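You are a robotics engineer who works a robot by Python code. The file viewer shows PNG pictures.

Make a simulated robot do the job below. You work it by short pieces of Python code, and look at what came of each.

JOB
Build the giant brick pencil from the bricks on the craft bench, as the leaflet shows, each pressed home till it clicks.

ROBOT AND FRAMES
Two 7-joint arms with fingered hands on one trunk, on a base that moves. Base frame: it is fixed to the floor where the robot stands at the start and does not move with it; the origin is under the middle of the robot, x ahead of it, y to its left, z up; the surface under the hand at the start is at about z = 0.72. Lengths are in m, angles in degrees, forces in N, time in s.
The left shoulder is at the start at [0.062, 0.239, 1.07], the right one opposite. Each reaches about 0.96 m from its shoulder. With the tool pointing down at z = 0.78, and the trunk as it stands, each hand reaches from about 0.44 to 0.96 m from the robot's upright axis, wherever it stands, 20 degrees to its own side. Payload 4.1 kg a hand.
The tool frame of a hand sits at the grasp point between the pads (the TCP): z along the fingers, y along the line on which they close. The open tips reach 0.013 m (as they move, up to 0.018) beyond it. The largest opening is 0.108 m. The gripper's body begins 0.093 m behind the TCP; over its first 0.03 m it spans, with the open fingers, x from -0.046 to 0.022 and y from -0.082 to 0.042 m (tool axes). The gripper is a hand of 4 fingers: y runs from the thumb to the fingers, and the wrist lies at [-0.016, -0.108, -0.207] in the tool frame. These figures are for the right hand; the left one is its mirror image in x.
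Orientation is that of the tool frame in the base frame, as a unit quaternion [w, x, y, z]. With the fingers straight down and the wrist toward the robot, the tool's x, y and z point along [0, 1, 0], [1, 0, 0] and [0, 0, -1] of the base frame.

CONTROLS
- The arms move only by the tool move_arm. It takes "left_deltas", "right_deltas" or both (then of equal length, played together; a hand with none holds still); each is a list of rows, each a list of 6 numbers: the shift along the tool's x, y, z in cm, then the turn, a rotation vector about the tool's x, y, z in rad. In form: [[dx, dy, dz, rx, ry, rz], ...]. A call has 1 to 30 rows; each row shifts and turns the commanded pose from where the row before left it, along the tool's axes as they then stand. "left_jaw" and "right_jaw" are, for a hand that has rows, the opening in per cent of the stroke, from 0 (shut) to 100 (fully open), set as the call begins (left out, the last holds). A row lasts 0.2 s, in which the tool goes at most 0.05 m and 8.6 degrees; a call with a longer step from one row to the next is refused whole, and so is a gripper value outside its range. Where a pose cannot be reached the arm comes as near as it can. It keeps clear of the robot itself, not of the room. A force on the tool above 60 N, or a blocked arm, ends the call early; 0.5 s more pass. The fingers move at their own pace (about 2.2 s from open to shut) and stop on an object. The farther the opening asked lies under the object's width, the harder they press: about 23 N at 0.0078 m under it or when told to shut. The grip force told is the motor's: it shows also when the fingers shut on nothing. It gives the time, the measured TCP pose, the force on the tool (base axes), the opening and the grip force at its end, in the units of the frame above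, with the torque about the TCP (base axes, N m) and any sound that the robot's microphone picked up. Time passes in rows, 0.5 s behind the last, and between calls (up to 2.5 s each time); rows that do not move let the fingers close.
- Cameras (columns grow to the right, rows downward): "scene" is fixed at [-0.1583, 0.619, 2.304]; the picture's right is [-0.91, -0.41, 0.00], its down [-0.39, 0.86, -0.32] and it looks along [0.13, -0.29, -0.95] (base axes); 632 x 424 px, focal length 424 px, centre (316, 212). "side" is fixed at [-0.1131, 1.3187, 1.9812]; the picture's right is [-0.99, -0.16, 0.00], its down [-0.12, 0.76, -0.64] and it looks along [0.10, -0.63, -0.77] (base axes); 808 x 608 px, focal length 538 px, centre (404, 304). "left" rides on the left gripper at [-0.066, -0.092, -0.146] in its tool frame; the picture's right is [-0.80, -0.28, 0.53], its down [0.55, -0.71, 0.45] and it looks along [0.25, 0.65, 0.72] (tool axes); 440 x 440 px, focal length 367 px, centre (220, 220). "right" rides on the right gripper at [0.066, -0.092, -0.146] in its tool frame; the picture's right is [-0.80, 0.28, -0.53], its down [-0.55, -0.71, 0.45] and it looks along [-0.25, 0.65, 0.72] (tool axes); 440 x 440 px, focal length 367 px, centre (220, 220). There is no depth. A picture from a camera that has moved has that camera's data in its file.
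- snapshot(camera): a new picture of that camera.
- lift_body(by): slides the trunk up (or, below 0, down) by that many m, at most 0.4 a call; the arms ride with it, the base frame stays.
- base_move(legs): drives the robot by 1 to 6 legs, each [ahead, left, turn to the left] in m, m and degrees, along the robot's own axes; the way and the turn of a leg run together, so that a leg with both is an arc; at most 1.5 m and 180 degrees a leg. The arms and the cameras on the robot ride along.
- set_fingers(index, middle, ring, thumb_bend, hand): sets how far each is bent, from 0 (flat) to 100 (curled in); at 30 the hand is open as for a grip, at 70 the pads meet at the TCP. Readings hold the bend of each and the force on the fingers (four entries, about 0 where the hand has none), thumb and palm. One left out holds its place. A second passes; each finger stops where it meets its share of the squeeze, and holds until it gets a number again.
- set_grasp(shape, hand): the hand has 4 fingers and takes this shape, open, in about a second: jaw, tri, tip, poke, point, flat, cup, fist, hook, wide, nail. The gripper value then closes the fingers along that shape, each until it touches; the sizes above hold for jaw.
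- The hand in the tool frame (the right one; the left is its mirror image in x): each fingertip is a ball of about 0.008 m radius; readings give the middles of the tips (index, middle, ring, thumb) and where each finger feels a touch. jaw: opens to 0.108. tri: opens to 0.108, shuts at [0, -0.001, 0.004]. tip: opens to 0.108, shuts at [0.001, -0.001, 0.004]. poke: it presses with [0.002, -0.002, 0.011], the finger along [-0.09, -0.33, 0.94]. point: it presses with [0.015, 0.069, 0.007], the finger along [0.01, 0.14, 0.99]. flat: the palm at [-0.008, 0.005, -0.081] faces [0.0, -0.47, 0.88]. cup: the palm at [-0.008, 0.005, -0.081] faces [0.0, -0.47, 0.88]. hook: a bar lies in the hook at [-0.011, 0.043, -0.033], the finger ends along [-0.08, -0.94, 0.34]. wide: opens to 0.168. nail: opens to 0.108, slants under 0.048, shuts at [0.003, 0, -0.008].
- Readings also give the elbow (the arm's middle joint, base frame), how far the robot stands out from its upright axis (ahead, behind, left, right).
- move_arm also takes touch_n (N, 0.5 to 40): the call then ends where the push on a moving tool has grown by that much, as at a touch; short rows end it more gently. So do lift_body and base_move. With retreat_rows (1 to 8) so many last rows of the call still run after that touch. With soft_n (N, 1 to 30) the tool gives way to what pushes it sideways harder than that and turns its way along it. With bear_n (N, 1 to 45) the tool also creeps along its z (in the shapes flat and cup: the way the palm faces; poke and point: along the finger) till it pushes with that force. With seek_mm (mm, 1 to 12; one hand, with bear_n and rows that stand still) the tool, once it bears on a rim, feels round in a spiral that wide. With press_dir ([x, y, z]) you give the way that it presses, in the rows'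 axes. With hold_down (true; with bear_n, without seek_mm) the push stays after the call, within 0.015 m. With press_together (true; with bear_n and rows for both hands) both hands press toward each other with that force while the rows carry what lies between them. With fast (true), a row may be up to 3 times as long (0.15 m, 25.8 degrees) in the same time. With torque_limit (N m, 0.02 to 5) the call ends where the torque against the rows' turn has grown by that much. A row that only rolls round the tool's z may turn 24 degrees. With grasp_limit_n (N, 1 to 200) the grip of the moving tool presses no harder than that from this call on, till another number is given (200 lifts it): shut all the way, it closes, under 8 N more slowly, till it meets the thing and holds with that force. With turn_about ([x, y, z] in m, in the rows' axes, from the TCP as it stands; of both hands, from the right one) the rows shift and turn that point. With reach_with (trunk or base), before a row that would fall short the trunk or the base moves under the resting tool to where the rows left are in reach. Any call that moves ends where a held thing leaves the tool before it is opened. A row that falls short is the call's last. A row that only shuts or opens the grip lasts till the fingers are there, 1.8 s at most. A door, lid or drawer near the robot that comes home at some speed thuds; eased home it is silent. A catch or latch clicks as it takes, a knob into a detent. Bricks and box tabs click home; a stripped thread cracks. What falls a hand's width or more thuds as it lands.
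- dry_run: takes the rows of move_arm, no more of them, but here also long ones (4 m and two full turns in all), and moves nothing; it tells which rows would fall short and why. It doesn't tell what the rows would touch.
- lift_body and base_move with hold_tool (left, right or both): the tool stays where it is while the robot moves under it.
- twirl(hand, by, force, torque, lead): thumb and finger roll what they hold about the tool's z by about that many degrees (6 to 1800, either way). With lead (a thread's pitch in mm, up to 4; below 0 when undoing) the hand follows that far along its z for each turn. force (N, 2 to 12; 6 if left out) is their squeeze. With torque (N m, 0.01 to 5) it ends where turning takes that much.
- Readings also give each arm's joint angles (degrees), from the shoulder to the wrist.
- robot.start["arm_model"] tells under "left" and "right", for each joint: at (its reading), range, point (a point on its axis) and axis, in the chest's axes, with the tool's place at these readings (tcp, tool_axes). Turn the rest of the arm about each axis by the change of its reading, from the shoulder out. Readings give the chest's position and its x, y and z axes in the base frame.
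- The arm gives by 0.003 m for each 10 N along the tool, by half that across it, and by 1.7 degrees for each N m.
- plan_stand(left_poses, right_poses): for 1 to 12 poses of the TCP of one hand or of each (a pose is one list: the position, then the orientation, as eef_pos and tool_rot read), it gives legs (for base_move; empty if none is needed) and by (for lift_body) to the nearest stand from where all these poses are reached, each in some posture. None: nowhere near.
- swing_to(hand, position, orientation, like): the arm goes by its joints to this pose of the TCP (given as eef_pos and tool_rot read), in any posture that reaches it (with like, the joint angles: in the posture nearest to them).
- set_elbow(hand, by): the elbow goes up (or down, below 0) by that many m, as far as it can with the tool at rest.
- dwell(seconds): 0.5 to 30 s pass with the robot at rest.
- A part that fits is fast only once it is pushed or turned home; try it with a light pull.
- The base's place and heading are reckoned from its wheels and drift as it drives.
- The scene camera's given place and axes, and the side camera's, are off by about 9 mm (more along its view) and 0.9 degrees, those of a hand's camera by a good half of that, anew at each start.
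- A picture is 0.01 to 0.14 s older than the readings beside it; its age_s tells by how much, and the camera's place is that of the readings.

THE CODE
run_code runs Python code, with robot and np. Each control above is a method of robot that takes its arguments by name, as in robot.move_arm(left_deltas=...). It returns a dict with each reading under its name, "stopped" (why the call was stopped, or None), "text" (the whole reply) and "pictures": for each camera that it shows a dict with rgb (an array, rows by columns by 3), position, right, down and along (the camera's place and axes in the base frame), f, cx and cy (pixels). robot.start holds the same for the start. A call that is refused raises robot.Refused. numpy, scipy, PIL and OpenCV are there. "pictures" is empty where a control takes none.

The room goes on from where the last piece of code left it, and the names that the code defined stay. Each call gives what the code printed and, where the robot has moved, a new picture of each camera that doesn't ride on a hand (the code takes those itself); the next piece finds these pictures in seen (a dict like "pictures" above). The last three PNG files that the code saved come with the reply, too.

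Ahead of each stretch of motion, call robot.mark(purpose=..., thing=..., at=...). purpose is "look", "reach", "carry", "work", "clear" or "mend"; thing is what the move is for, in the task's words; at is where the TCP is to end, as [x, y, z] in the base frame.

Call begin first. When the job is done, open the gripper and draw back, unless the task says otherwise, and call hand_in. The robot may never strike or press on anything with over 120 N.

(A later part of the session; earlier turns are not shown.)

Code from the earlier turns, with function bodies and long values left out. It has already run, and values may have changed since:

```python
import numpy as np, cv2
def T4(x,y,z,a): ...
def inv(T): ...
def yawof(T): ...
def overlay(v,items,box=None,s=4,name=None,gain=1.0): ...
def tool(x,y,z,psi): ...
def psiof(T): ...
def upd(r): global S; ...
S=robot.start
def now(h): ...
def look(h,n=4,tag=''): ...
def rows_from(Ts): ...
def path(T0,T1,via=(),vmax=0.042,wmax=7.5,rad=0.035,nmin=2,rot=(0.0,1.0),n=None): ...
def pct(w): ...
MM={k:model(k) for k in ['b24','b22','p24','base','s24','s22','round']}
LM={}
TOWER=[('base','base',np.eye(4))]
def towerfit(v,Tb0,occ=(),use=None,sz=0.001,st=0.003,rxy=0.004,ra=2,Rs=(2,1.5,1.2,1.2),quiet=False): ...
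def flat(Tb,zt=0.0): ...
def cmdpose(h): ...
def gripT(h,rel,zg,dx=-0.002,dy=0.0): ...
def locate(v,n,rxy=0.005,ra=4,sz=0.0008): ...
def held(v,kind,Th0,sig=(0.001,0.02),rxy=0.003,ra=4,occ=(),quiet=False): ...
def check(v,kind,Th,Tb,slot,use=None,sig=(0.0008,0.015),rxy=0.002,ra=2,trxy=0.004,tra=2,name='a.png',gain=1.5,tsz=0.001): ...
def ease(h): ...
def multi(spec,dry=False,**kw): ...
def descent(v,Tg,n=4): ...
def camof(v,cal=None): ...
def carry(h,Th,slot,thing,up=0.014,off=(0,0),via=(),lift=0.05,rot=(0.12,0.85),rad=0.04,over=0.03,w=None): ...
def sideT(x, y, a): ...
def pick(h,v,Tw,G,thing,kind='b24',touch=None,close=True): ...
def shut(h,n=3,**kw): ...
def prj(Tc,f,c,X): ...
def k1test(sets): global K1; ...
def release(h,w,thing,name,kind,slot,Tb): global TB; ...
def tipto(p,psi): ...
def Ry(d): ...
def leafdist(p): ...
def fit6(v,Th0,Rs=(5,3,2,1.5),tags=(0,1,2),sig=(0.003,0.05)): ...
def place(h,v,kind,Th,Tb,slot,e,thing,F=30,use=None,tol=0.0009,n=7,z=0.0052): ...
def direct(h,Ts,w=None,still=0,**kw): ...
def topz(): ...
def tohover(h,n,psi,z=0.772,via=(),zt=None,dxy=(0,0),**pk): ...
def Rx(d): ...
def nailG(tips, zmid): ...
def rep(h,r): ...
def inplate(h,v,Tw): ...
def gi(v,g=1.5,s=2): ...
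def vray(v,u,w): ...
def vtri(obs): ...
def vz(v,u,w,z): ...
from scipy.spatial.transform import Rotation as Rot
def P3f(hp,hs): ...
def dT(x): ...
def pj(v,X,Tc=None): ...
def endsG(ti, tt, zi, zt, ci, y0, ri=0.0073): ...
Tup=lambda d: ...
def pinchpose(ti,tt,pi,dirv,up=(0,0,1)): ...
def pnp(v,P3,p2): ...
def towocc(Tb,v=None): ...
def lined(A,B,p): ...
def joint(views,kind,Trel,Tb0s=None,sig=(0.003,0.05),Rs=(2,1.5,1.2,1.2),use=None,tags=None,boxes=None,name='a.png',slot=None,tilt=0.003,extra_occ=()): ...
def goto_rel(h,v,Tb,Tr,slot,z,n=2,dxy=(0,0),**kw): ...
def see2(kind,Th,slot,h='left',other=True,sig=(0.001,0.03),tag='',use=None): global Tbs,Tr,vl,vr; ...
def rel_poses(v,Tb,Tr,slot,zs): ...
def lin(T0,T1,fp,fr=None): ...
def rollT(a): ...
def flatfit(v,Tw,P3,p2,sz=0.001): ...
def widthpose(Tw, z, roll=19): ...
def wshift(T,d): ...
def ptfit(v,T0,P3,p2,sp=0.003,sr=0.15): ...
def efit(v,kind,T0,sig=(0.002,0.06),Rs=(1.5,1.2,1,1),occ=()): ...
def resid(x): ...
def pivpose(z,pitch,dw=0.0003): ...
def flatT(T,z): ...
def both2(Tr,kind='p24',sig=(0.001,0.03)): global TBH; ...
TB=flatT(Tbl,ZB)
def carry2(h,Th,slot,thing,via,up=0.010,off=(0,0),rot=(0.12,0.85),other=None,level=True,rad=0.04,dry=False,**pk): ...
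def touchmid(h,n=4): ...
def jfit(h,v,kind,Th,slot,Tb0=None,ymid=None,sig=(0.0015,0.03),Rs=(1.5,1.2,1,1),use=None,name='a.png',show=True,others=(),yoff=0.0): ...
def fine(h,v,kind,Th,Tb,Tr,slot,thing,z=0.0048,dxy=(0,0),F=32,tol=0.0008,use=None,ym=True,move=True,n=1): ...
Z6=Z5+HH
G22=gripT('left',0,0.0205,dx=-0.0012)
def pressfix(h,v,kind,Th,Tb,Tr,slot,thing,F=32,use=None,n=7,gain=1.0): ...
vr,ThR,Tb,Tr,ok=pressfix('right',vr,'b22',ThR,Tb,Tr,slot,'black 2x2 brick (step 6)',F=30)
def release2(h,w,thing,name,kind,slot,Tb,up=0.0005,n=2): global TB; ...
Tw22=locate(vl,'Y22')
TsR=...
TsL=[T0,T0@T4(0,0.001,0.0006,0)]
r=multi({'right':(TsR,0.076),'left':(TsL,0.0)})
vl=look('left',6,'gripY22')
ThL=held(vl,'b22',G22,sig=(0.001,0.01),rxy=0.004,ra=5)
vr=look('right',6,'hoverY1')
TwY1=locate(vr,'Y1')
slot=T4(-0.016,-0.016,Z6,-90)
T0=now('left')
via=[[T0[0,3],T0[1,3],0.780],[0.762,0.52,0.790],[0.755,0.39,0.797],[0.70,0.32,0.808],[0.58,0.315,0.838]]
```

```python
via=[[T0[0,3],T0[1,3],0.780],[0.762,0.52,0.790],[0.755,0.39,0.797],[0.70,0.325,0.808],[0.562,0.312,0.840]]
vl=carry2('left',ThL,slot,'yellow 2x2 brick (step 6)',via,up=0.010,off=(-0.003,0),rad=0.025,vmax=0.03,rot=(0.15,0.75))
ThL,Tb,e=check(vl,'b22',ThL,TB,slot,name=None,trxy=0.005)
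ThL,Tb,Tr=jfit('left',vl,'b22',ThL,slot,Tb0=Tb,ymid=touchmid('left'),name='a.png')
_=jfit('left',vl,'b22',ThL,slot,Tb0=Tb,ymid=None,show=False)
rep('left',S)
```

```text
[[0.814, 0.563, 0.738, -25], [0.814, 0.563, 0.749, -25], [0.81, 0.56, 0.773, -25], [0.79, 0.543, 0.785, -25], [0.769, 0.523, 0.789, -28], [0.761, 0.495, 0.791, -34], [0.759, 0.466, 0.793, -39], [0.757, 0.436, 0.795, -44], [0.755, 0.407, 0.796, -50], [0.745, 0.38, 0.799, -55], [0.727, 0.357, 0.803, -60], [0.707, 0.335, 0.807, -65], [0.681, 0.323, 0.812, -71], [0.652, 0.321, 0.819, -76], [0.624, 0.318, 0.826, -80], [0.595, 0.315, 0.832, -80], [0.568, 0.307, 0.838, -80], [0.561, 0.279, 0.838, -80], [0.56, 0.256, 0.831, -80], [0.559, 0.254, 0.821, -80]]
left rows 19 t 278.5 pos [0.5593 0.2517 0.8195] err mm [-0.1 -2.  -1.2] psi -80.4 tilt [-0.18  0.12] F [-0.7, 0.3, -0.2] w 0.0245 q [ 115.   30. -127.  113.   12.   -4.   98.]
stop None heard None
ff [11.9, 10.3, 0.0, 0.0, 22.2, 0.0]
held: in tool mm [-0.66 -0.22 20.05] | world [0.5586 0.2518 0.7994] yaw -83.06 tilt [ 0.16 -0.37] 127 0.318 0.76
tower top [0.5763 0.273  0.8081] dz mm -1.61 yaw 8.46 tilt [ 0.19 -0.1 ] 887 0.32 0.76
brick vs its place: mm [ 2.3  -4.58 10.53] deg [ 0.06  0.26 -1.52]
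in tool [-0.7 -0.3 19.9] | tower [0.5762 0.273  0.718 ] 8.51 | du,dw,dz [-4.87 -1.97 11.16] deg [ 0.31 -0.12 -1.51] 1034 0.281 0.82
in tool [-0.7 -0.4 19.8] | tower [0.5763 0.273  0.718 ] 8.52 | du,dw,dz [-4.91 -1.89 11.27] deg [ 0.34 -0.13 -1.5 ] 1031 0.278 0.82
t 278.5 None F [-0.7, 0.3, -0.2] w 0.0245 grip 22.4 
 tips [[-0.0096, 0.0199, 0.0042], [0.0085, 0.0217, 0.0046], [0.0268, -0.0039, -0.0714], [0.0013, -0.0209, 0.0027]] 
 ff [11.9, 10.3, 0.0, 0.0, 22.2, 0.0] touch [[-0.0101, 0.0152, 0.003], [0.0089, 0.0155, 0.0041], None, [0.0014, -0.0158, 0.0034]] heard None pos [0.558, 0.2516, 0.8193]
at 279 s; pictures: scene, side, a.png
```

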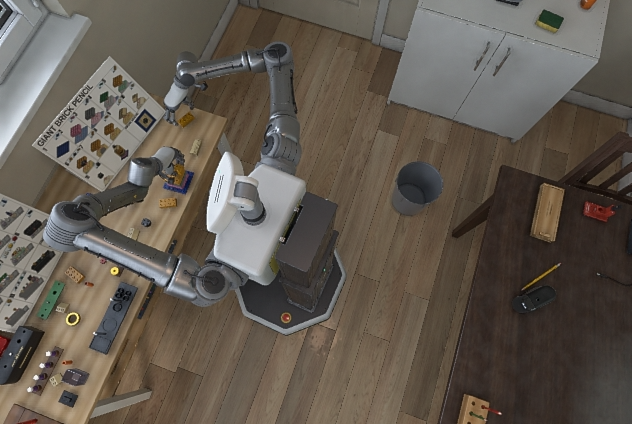

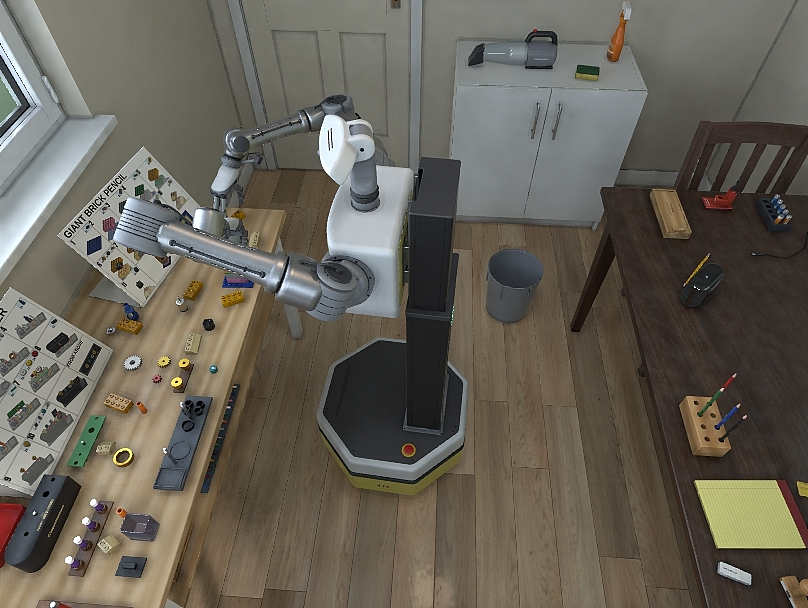

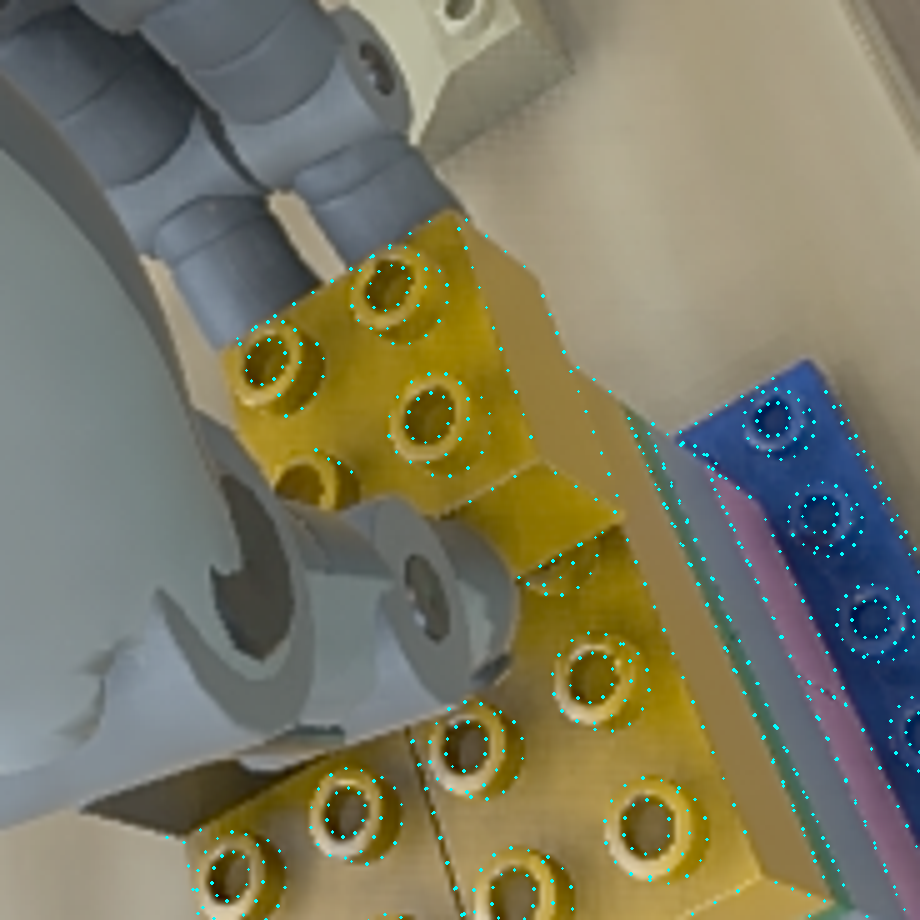

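```python
def alignlook(h,v,kind,Th,Tb,Tr,slot,z=0.0055,duw=(0,0),n=2,use=None,ym=True,**kw):
    s2=T4(duw[0],duw[1],0,0)@slot
    r=goto_rel(h,v,Tb,Tr,s2,z,n=n,**kw)
    v=look(h,6,'aligned'); Tb0=towerfit(v,Tb,[(MM[kind],v['tl']@Th)],rxy=0.004,quiet=True,use=use)[0]
    Th,Tb,Tr=jfit(h,v,kind,Th,slot,Tb0=Tb0,ymid=touchmid(h) if ym else None,name='a.png',use=use)
    print('F',S[h+'_ft_force'],'ff',S[h+'_finger forces'])
    return v,Th,Tb,Tr
def resid(Tr,slot):
    d=Tr[:3,3]-slot[:3,3]; a=np.degrees(Rot.from_matrix((Tr@inv(slot))[:3,:3]).as_rotvec()); return d,a
vl,ThL,Tb,Tr=alignlook('left',vl,'b22',ThL,Tb,Tr,slot,z=0.0056,duw=(-0.0003,0))
d,a=resid(Tr,slot)
if np.abs(d[:2]).max()<0.001 and abs(a[2])<1.2 and d[2]>0.004:
    vl,ThL,Tb,Tr,ok=pressfix('left',vl,'b22',ThL,Tb,Tr,slot,'yellow 2x2 brick (step 6)',F=28); print(ok)
```

```text
left rows 2 t 279.4 pos [0.5628 0.2553 0.8158] psi -79.07 F [-0.5, 0.1, -0.1] w 0.0246 stop None heard None
in tool [-0.9 -0.3 20. ] | tower [0.5759 0.272  0.7201] 8.43 | du,dw,dz [-0.49  1.77  5.27] deg [-0.12  0.14 -0.23] 1045 0.282 0.83
F [-0.5, 0.1, -0.1] ff [11.9, 10.5, 0.1, 0.1, 22.4, 0.0]
at 279 s; pictures: scene, side, a.png
```

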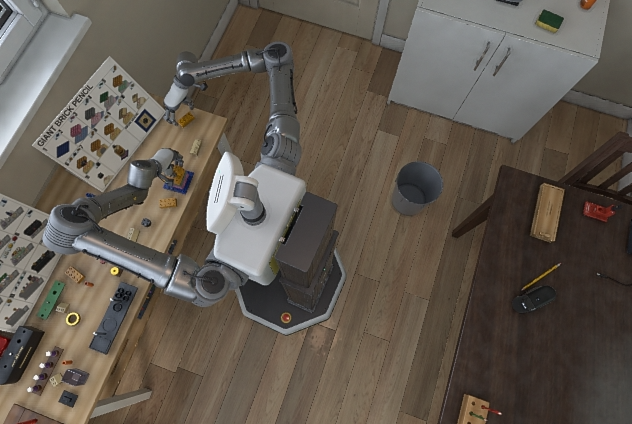

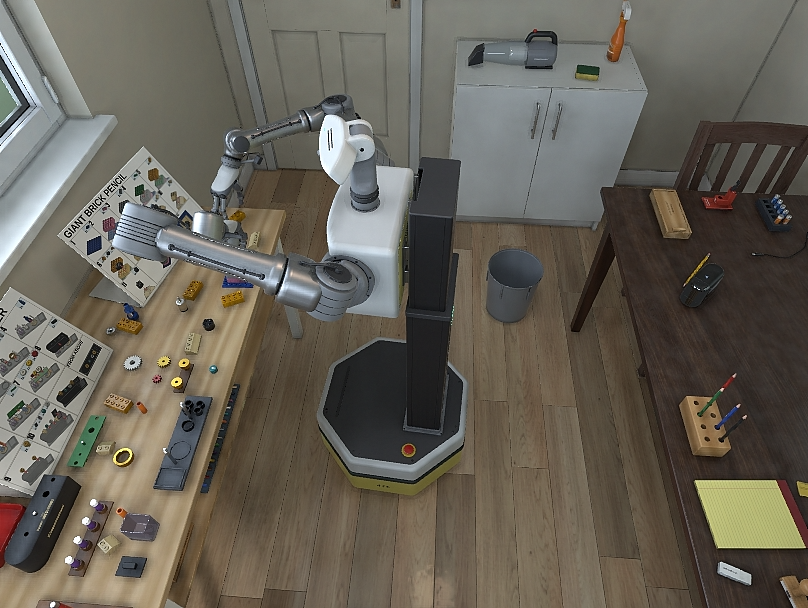

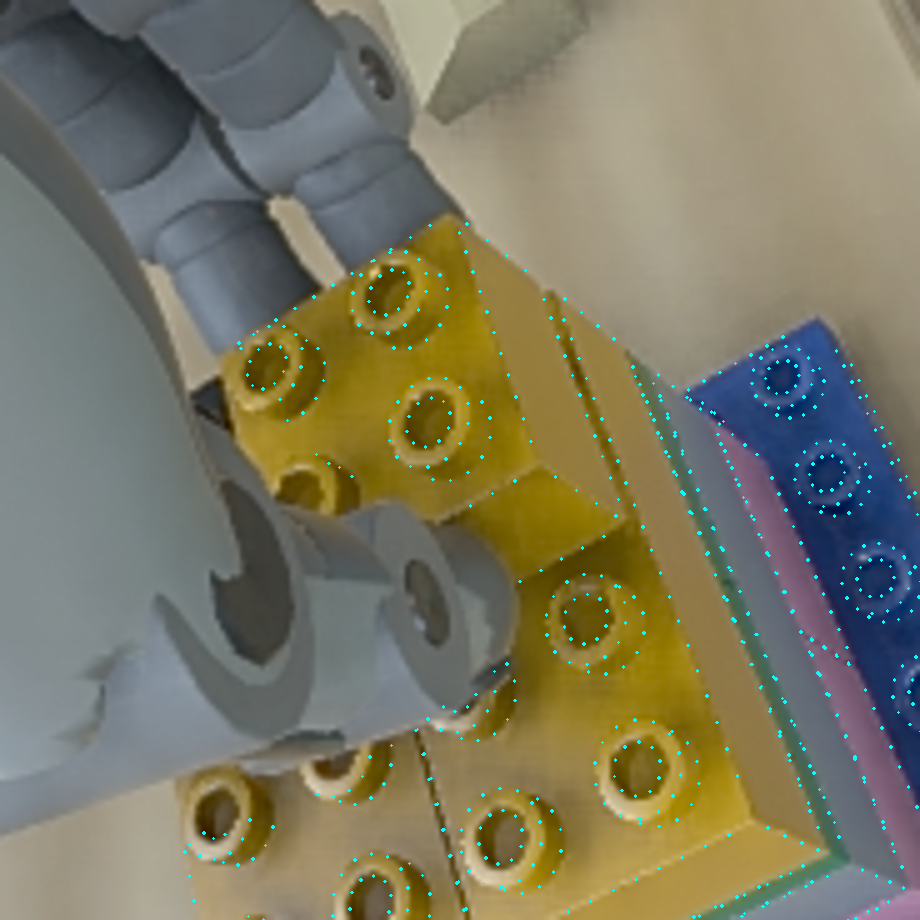

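```python
vl,ThL,Tb,Tr=alignlook('left',vl,'b22',ThL,Tb,Tr,slot,z=0.0051,duw=(0.0,-0.0002),n=1)
d,a=resid(Tr,slot)
if np.abs(d[:2]).max()<0.001 and abs(a[2])<1.2 and d[2]>0.0035:
    vl,ThL,Tb,Tr,ok=pressfix('left',vl,'b22',ThL,Tb,Tr,slot,'yellow 2x2 brick (step 6)',F=28); print(ok)
```

```text
left rows 1 t 280.1 pos [0.563  0.2536 0.815 ] psi -78.68 F [-0.7, -0.1, -1.0] w 0.0245 stop None heard None
in tool [-0.8 -0.2 20.3] | tower [0.5758 0.2726 0.7192] 8.39 | du,dw,dz [-0.42 -0.81  5.1 ] deg [-0.19 -0.04  0.29] 1029 0.264 0.85
F [-0.7, -0.1, -1.0] ff [11.6, 10.0, 0.1, 0.0, 21.2, 0.0]
press t 282.0 HEARD click F [-1.4, 2.0, 27.9] M [0.19, 0.04, -0.05] ff [12.3, 12.1, 0.1, 0.0, 31.8, 0.0] touch [[-0.0086, 0.0156, 0.0041], [0.0089, 0.0159, 0.0034], None, [0.0008, -0.0185, 0.0034]] None
in tool [-0.5 -0.6 18.2] | tower [0.5749 0.2738 0.7178] 8.46 | du,dw,dz [ 0.49 -0.52 -0.41] deg [-0.3  -0.45  0.07] 985 0.285 0.83
True
at 282 s; pictures: scene, side, a.png, b.png
```

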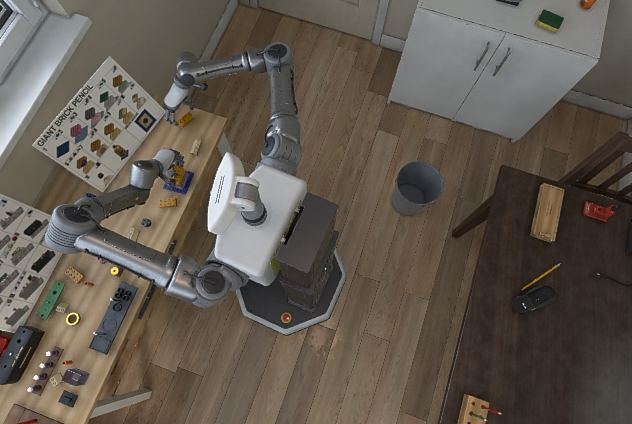

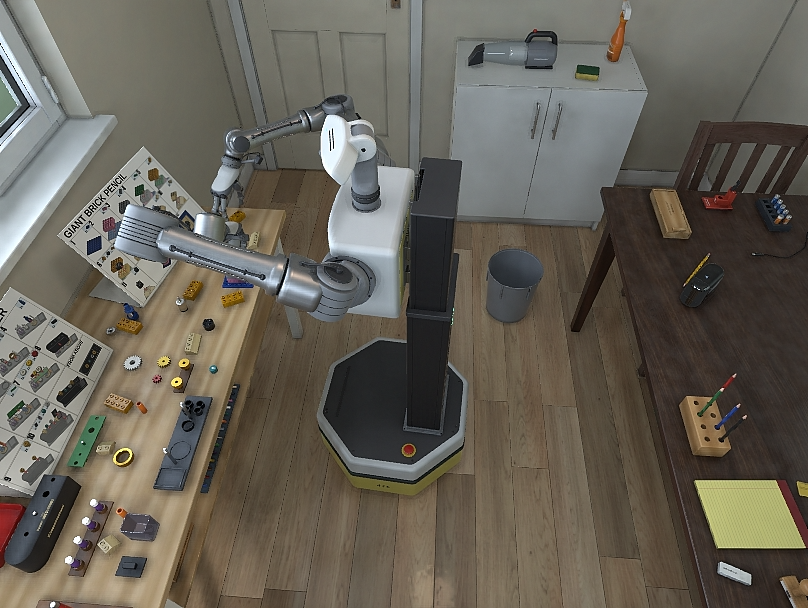

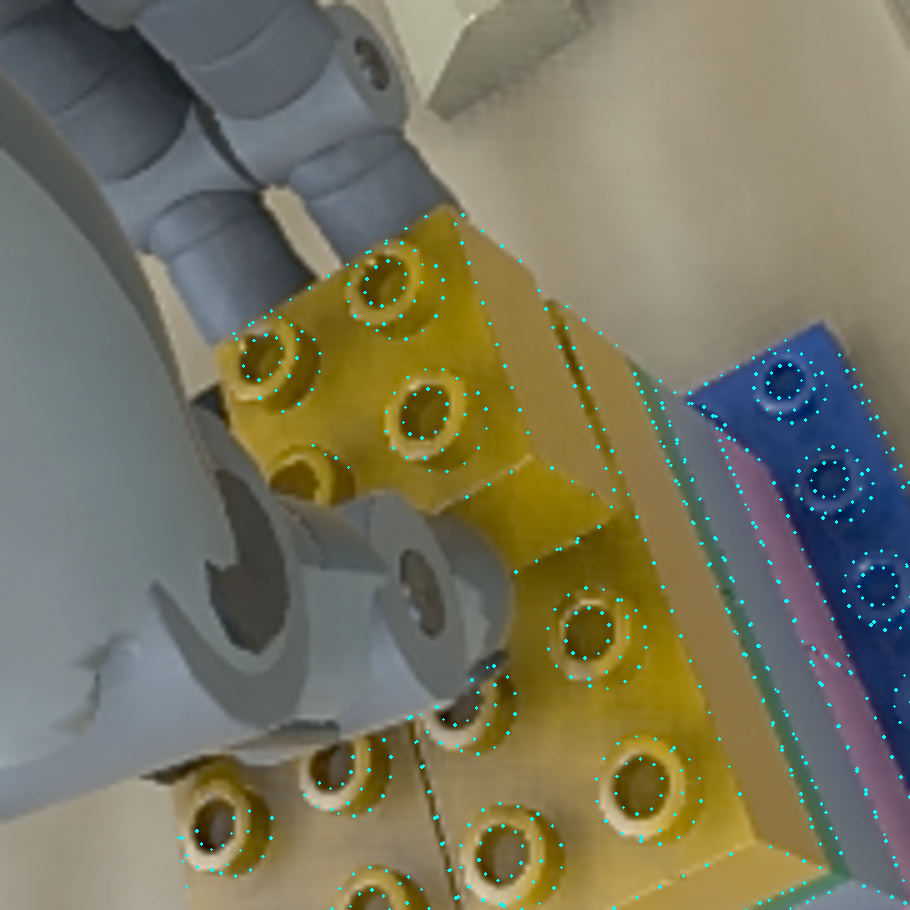

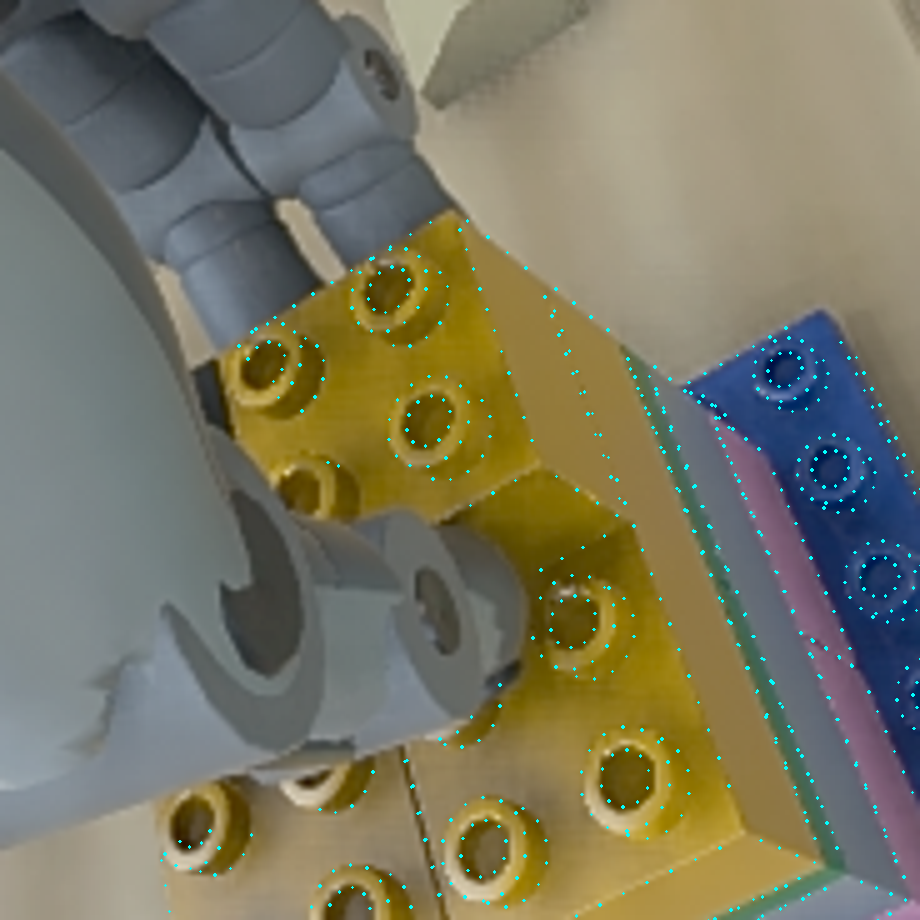

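```python
vl=release2('left',0.040,'yellow 2x2 brick (step 6)','Y22','b22',slot,Tb)
print(TB[:3,3].round(4),yawof(TB),topz())
T0=now('left')
Th_=tool(0.561,0.373,0.772,33)
TsL=path(T0,Th_,via=[[T0[0,3],T0[1,3],0.85],[0.575,0.35,0.85]],rad=0.014,rot=(0.15,0.92),vmax=0.04,wmax=8.2)
print([np.round(T[:3,3],3).tolist()+[round(psiof(T))] for T in TsL])
Tg=tool(0.561,0.373,0.735,33); s6=T4(0,0.016,Z6,0); Tp=TB@s6@inv(gripT('left',0,0.015))
Ts=TsL+[Tg,tool(0.561,0.373,0.85,25),T4(0,0,0.03,0)@Tp,Tp]
print(robot.dry_run(left_deltas=rows_from(Ts))['text'])
print(S['left_joint angles'],S['left_elbow'] if 'left_elbow' in S else [k for k in S])
```

```text
ease [-0.01  -0.033 -1.361  0.     0.     0.   ] F [-0.7, -0.7, -1.6] [11.0, 10.1, 0.1, 0.0, 21.1, 0.0] None None
open t 284.5 w 0.0414 F [0.6, 0.0, -0.3] [0.0, 0.1, 0.0, 0.1, 0.1, 0.0] None
tower top [0.5759 0.2735 0.8097] dz mm -0.03 yaw 9.25 tilt [ 0.01 -0.  ] 366 0.291 0.8
[0.5759 0.2735 0.7201] 9.251235747397661 0.8142
[[0.564, 0.254, 0.811, -79], [0.564, 0.254, 0.825, -79], [0.564, 0.257, 0.846, -76], [0.566, 0.268, 0.85, -68], [0.567, 0.279, 0.85, -60], [0.568, 0.29, 0.85, -52], [0.569, 0.301, 0.85, -44], [0.571, 0.313, 0.85, -36], [0.572, 0.324, 0.85, -28], [0.573, 0.335, 0.85, -20], [0.574, 0.346, 0.848, -13], [0.573, 0.353, 0.839, -5], [0.571, 0.356, 0.828, 3], [0.569, 0.36, 0.817, 11], [0.567, 0.363, 0.807, 19], [0.565, 0.366, 0.796, 27], [0.563, 0.369, 0.785, 33], [0.561, 0.373, 0.772, 33]]
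every row is in reach
left fingertips at the last pose, as now bent (base frame): [[0.602, 0.283, 0.799], [0.598, 0.302, 0.799], [0.561, 0.313, 0.864], [0.544, 0.286, 0.8]]
[112.9, 30.0, -126.4, 113.1, 11.9, -6.2, 97.8] [0.5207, 0.6209, 1.2416]
at 285 s; pictures: scene, side, a.png
```

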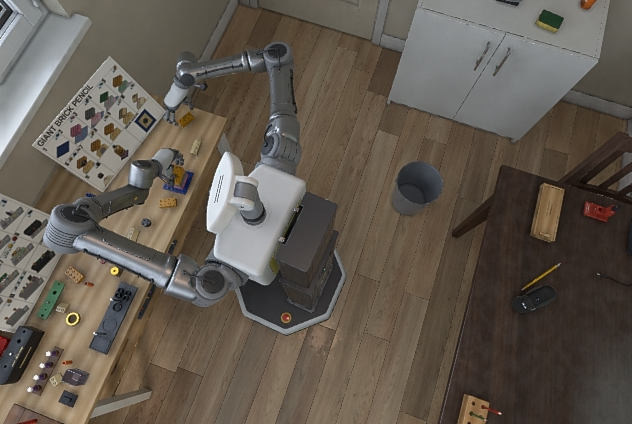

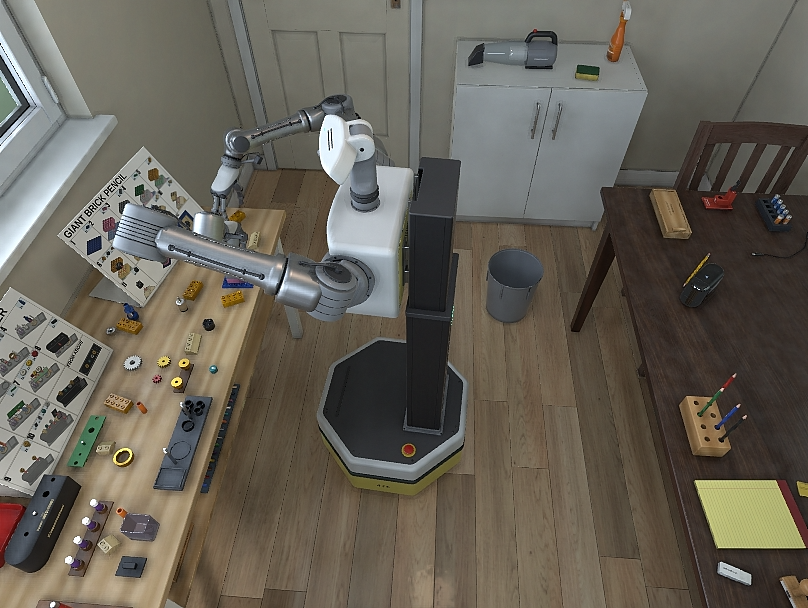

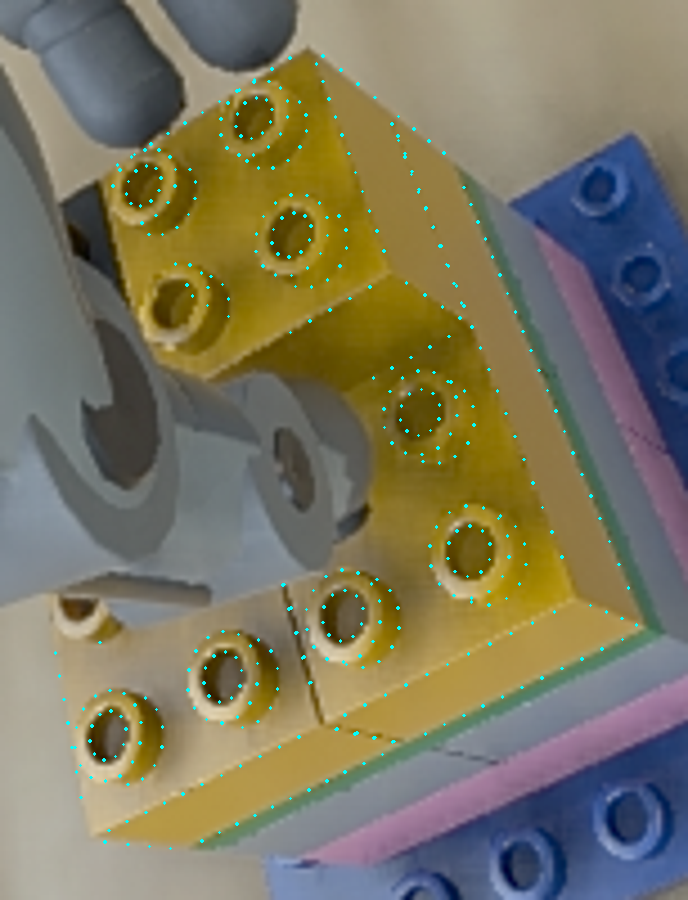

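```python
robot.mark(purpose='reach',thing='yellow 2x4 brick (step 6)',at=[0.561,0.373,0.735])
r=multi({'left':(TsL,0.077)})
vl=look('left',6,'hoverY4'); LM['Y4b']=np.array([0.561,0.373,0,33.]); Tw4=locate(vl,'Y4b',rxy=0.012,ra=10)
overlay(vl,[(camof(vl),Tw4,MM['b24'])],box=(0,0,440,440),s=2,name='b.png',gain=1.3)
```

```text
left rows 17 t 288.3 pos [0.5603 0.3745 0.77  ] err mm [-0.7  1.5 -2. ] psi 33.07 tilt [-0.3   0.25] F [0.5, -0.4, -0.3] w 0.0746 q [ 113.   21. -119.  130.   67.  -77.  168.]
stop None heard None
held: in tool mm [-1.72  0.44 50.99] | world [0.5614 0.3736 0.719 ] yaw 32.02 tilt [0.01 0.01] 327 0.265 0.85
at 288 s; pictures: scene, side, b.png
```

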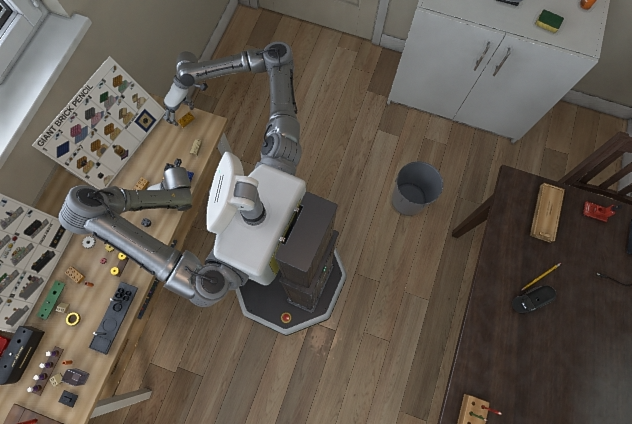

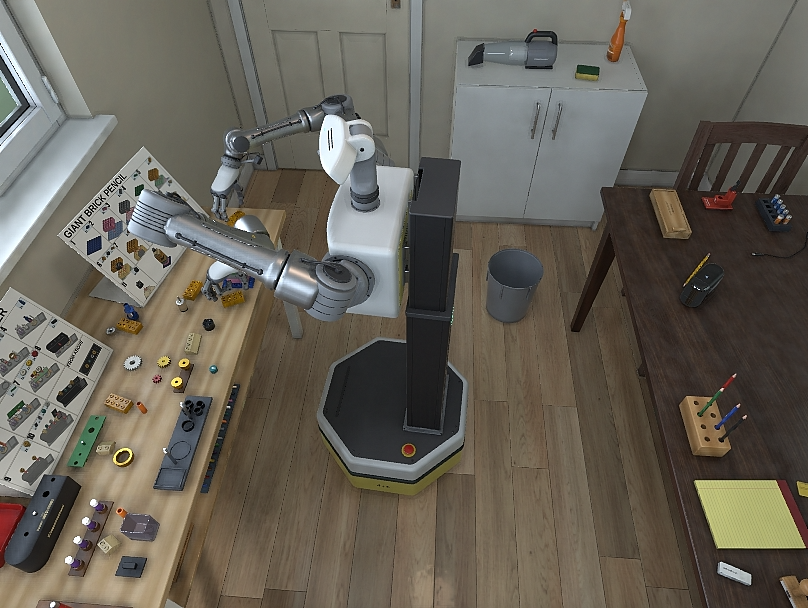

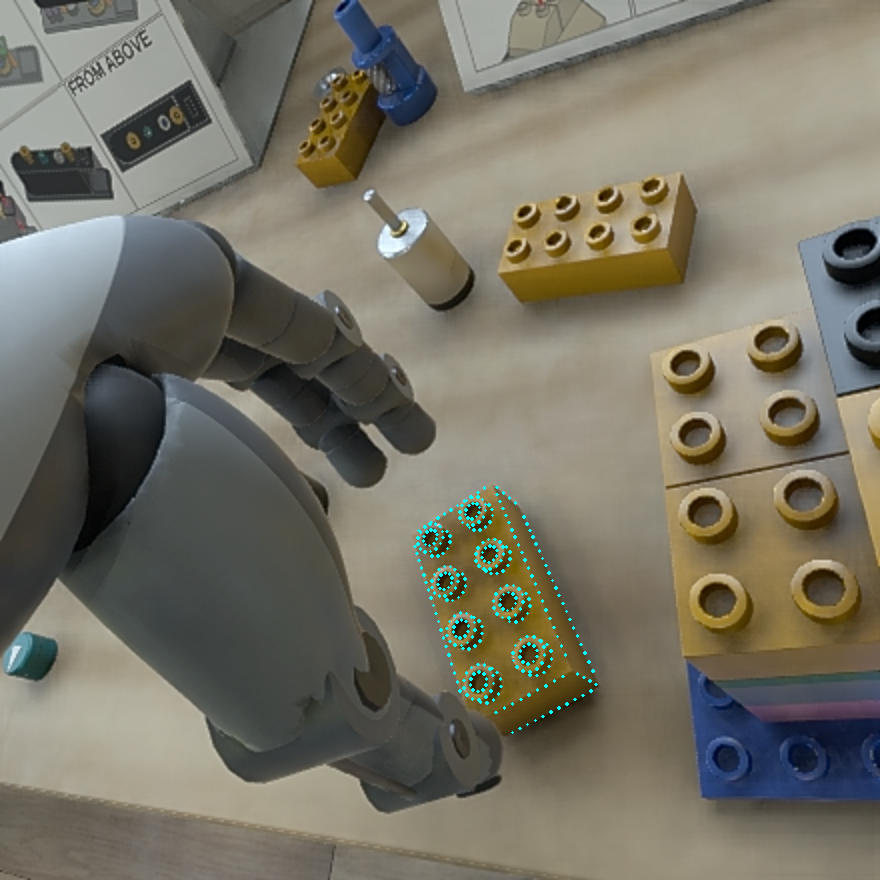

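```python
G4=gripT('left',0,0.0155,dx=-0.0012); Tg=Tw4@inv(G4); TsL=descent(vl,Tg,n=4)
robot.mark(purpose='reach',thing='yellow 2x4 brick (step 6)',at=[float(x) for x in Tg[:3,3]])
r=multi({'left':(TsL,None)})
if r and not r['stopped']:
    vl=look('left',4,'aroundY4'); Tw=locate(vl,'Y4b'); inplate('left',vl,Tw)
    E=inv(vl['tl'])@Tw
    if abs(E[0,3])<0.004 and abs(E[1,3])<0.004 and E[2,3]<0.018:
        vl=shut('left',n=4); ThL=held(vl,'b24',G4,sig=(0.0015,0.01),rxy=0.005,ra=5); inplate('left',vl,vl['tl']@ThL)
        overlay(vl,[(camof(vl),vl['tl']@ThL,MM['b24'])],s=4,name='a.png',gain=1.5)
```

```text
left rows 4 t 289.6 pos [0.5641 0.3744 0.7366] err mm [2.1 1.9 2. ] psi 32.16 tilt [ 0.36 -0.05] F [0.0, 0.0, 0.1] w 0.0746 q [ 102.   22. -116.  128.   60.  -84.  166.]
stop None heard None
held: in tool mm [ 1.32 -1.06 16.2 ] | world [0.5626 0.3749 0.7204] yaw 32.01 tilt [-0.02 -0.02] 254 0.238 0.87
tips in plate [[45.9, -10.6, 11.4], [46.7, 8.5, 12.7], [-44.9, 4.4, 11.9]]
shut: t 291.7 w 0.0541 forces [11.2, 11.7, 0.0, 0.0, 22.8, 0.1] F [-0.2, 0.0, 0.7] touch [[-0.0089, 0.0316, 0.0034], [0.0089, 0.0321, 0.0044], None, [0.004, -0.031, 0.003]] None
held: in tool mm [ 1.04e+00 -1.00e-02  1.60e+01] | world [0.5635 0.375  0.7205] yaw 31.66 tilt [-0.12 -0.34] 241 0.207 0.88
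tips in plate [[37.3, -9.6, 12.9], [37.2, 8.4, 11.9], [-37.0, 2.7, 13.1]]
touch in plate [[31.7, -9.6, 12.7], [32.0, 8.2, 11.5], [-31.0, 2.8, 13.0]]
at 292 s; pictures: scene, side, a.png
```

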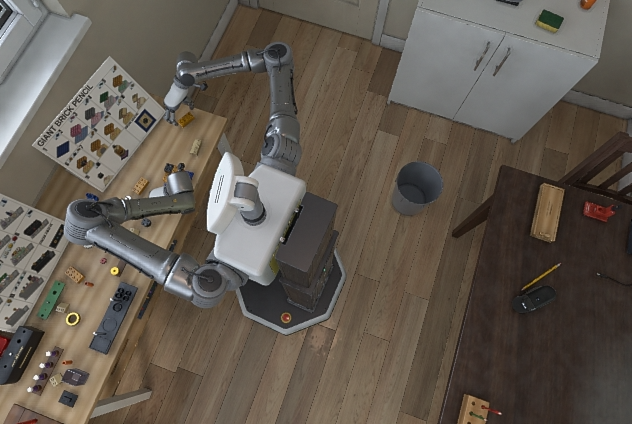

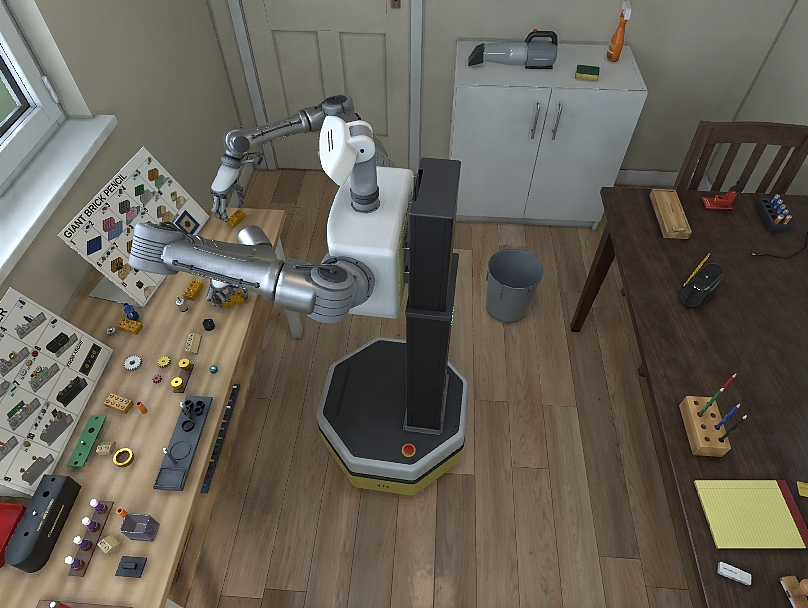

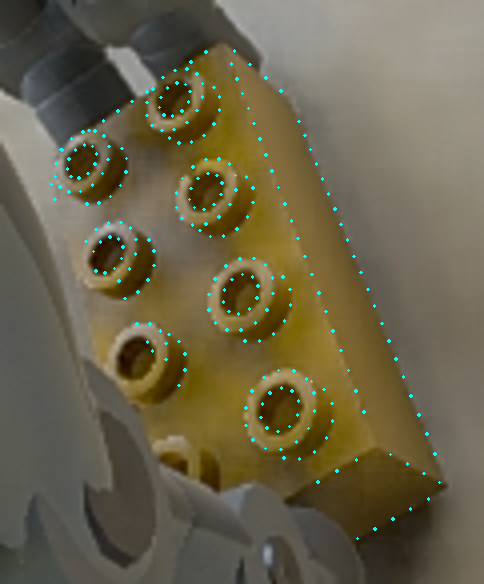

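```python
slot=T4(0,0.016,Z6,0)
T0=now('left')
via=[[T0[0,3],T0[1,3],0.775],[0.568,0.352,0.832]]
vl=carry2('left',ThL,slot,'yellow 2x4 brick (step 6)',via,up=0.010,off=(0,0.003),rad=0.025,vmax=0.028,rot=(0.1,0.7))
def hoverfit(h,v,kind,Th,slot,use=None):
    Th,Tb,e=check(v,kind,Th,TB,slot,name=None,trxy=0.005,use=use)
    Th,Tb,Tr=jfit(h,v,kind,Th,slot,Tb0=Tb,ymid=touchmid(h),name='a.png',use=use)
    _=jfit(h,v,kind,Th,slot,Tb0=Tb,ymid=None,show=False,use=use)
    rep(h,S); return Th,Tb,Tr
ThL,Tb,Tr=hoverfit('left',vl,'b24',ThL,slot)
```

```text
[[0.564, 0.374, 0.737, 32], [0.564, 0.374, 0.745, 32], [0.564, 0.373, 0.767, 29], [0.565, 0.367, 0.792, 23], [0.567, 0.358, 0.816, 17], [0.569, 0.338, 0.831, 11], [0.571, 0.313, 0.832, 10], [0.573, 0.293, 0.825, 10], [0.573, 0.291, 0.817, 10]]
left rows 8 t 293.9 pos [0.5705 0.2914 0.8159] err mm [-2.4  0.  -0.7] psi 9.47 tilt [-0.06 -0.41] F [-0.4, 0.6, -0.1] w 0.0539 q [ 110.   22. -109.  127.   59.  -77.  145.]
stop None heard None
ff [11.8, 11.0, 0.0, 0.0, 22.8, 0.1]
held: in tool mm [ 0.96 -0.08 15.97] | world [0.5703 0.2922 0.7999] yaw 8.72 tilt [ 0.15 -0.11] 227 0.235 0.85
tower top [0.5749 0.2755 0.8091] dz mm -0.64 yaw 9.5 tilt [ 0.11 -0.05] 1019 0.345 0.78
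brick vs its place: mm [-1.81  1.2   9.99] deg [ 0.06  0.02 -0.77]
in tool [ 1.2  0.3 16.4] | tower [0.5747 0.2757 0.7193] 9.57 | du,dw,dz [-1.44  1.35  9.67] deg [ 0.   -0.24 -0.97] 1272 0.291 0.83
in tool [ 1.1  0.1 16.2] | tower [0.5747 0.2757 0.7193] 9.57 | du,dw,dz [-1.68  1.27  9.93] deg [ 0.03 -0.12 -0.9 ] 1275 0.292 0.83
t 293.9 None F [-0.4, 0.6, -0.1] w 0.0539 grip 23.2 
 tips [[-0.0097, 0.0359, 0.0041], [0.009, 0.0373, 0.004], [0.027, -0.0032, -0.0709], [0.0039, -0.037, 0.0029]] 
 ff [11.8, 11.0, 0.0, 0.0, 22.8, 0.1] touch [[-0.0105, 0.0314, 0.004], [0.0092, 0.0324, 0.0043], None, [0.0029, -0.0315, 0.0028]] heard None pos [0.5707, 0.2881, 0.8145]
at 294 s; pictures: scene, side, a.png
```

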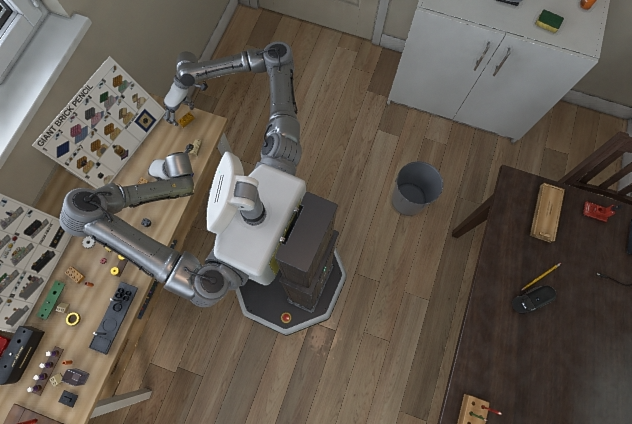

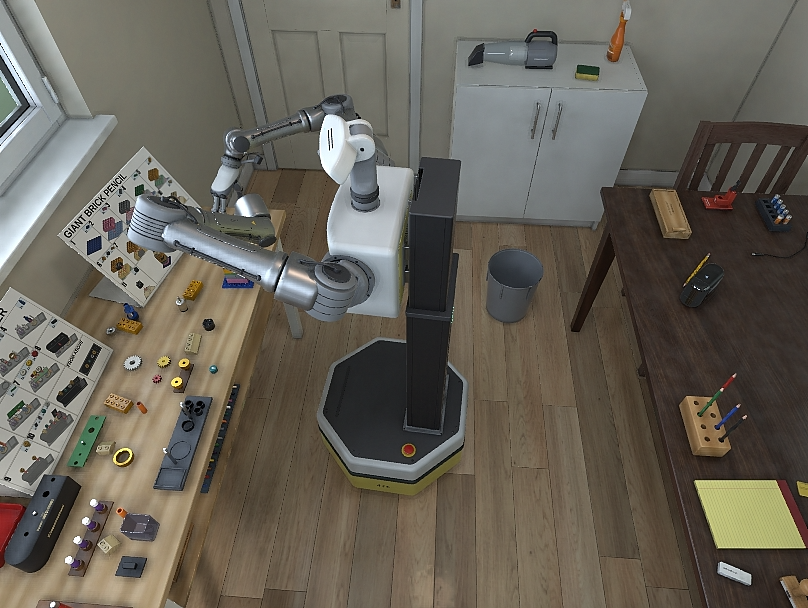

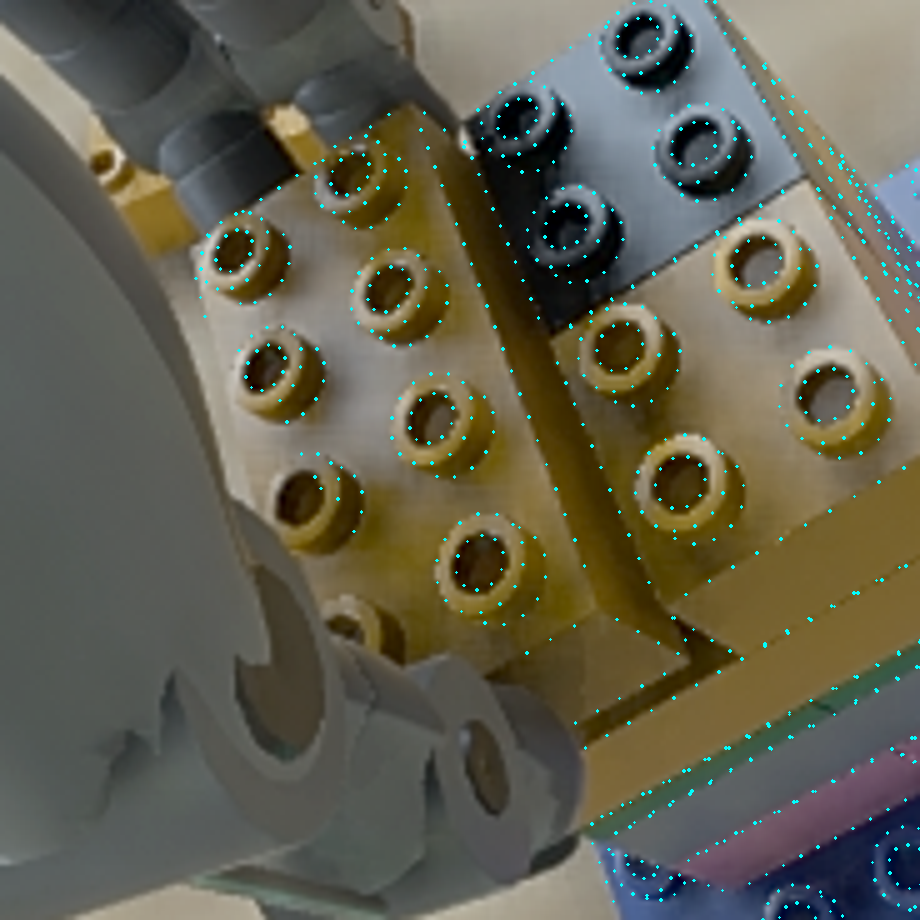

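```python
vl,ThL,Tb,Tr=alignlook('left',vl,'b24',ThL,Tb,Tr,slot,z=0.0055,duw=(-0.0005,0.0001))
d,a=resid(Tr,slot)
if np.abs(d[:2]).max()<0.001 and abs(a[2])<1.0 and d[2]>0.0035:
    vl,ThL,Tb,Tr,ok=pressfix('left',vl,'b24',ThL,Tb,Tr,slot,'yellow 2x4 brick (step 6)',F=32); print(ok)
```

```text
left rows 2 t 294.8 pos [0.5708 0.29   0.8106] psi 10.36 F [0.2, -0.3, 0.1] w 0.0539 stop None heard None
in tool [ 1.1  0.1 16.1] | tower [0.5743 0.2749 0.7187] 9.51 | du,dw,dz [-1.16  0.59  5.36] deg [0.42 0.05 0.03] 1278 0.275 0.83
F [0.2, -0.3, 0.1] ff [10.7, 11.6, 0.1, 0.0, 22.6, 0.0]
at 295 s; pictures: scene, side, a.png
```

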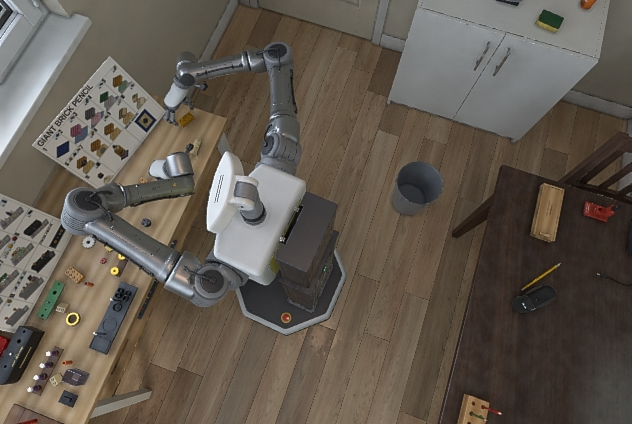

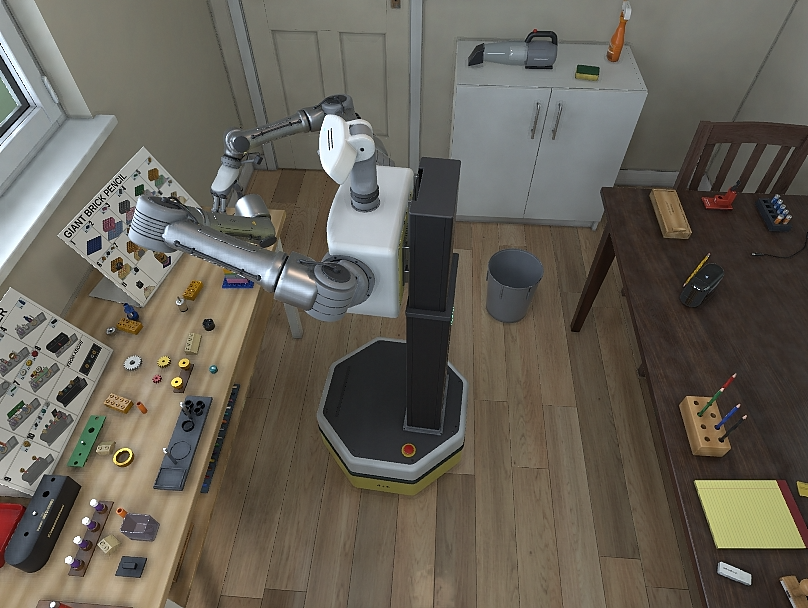

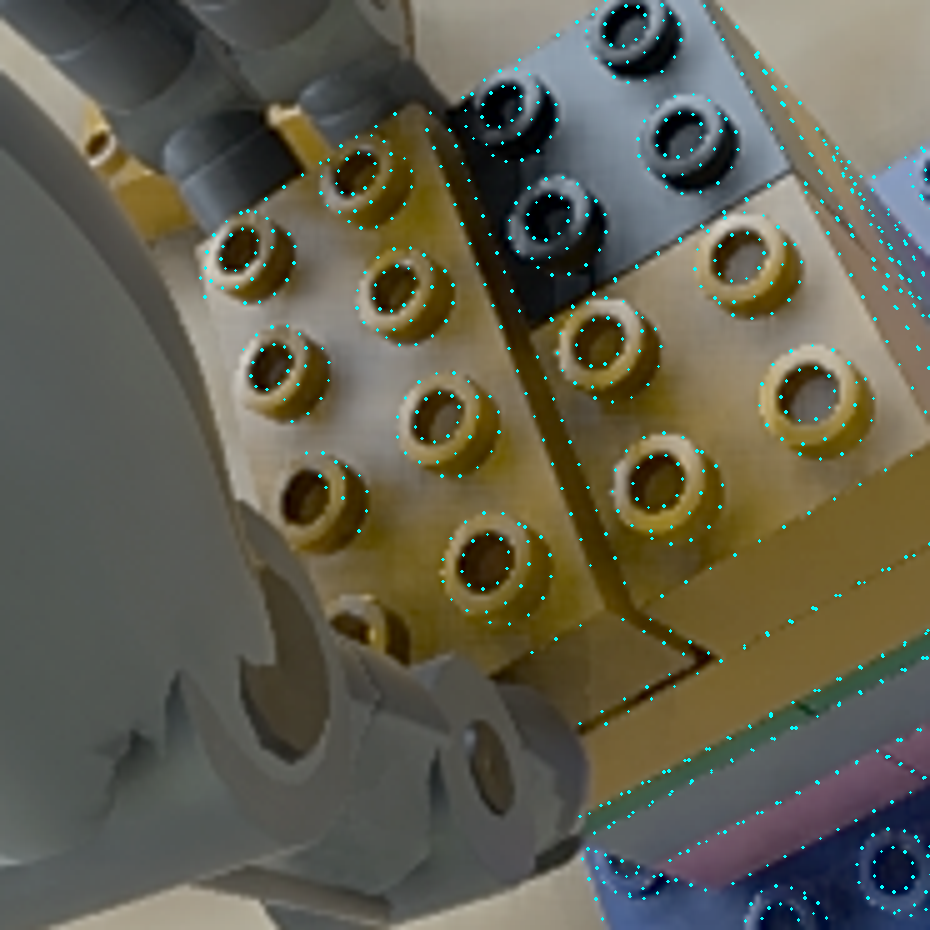

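```python
vl,ThL,Tb,Tr=alignlook('left',vl,'b24',ThL,Tb,Tr,slot,z=0.0049,duw=(0.0001,0.0),n=1)
d,a=resid(Tr,slot)
if np.abs(d[:2]).max()<0.001 and abs(a[2])<1.0 and d[2]>0.003:
    vl,ThL,Tb,Tr,ok=pressfix('left',vl,'b24',ThL,Tb,Tr,slot,'yellow 2x4 brick (step 6)',F=32); print(ok)
```

```text
left rows 1 t 295.5 pos [0.5744 0.2897 0.8091] psi 10.37 F [0.9, 0.2, -0.1] w 0.0541 stop None heard None
in tool [ 1.1  0.1 16.1] | tower [0.5758 0.2748 0.7182] 9.52 | du,dw,dz [ 0.9  -0.14  4.44] deg [ 0.16  0.12 -0.  ] 1286 0.3 0.83
F [0.9, 0.2, -0.1] ff [10.9, 11.7, 0.0, 0.0, 22.5, 0.1]
press t 297.4 HEARD click F [-1.3, 4.1, 29.1] M [0.08, -0.02, -0.03] ff [11.7, 12.6, 0.0, 0.1, 24.6, 0.0] touch [[-0.0098, 0.0314, 0.004], [0.0102, 0.0317, 0.0039], None, [0.0033, -0.0323, 0.0025]] None
in tool [ 1.8  0.2 12.9] | tower [0.5756 0.2744 0.7195] 9.74 | du,dw,dz [ 0.4   0.2  -0.28] deg [ 0.31 -0.42 -0.35] 1264 0.303 0.83
True
at 297 s; pictures: scene, side, a.png, b.png
```

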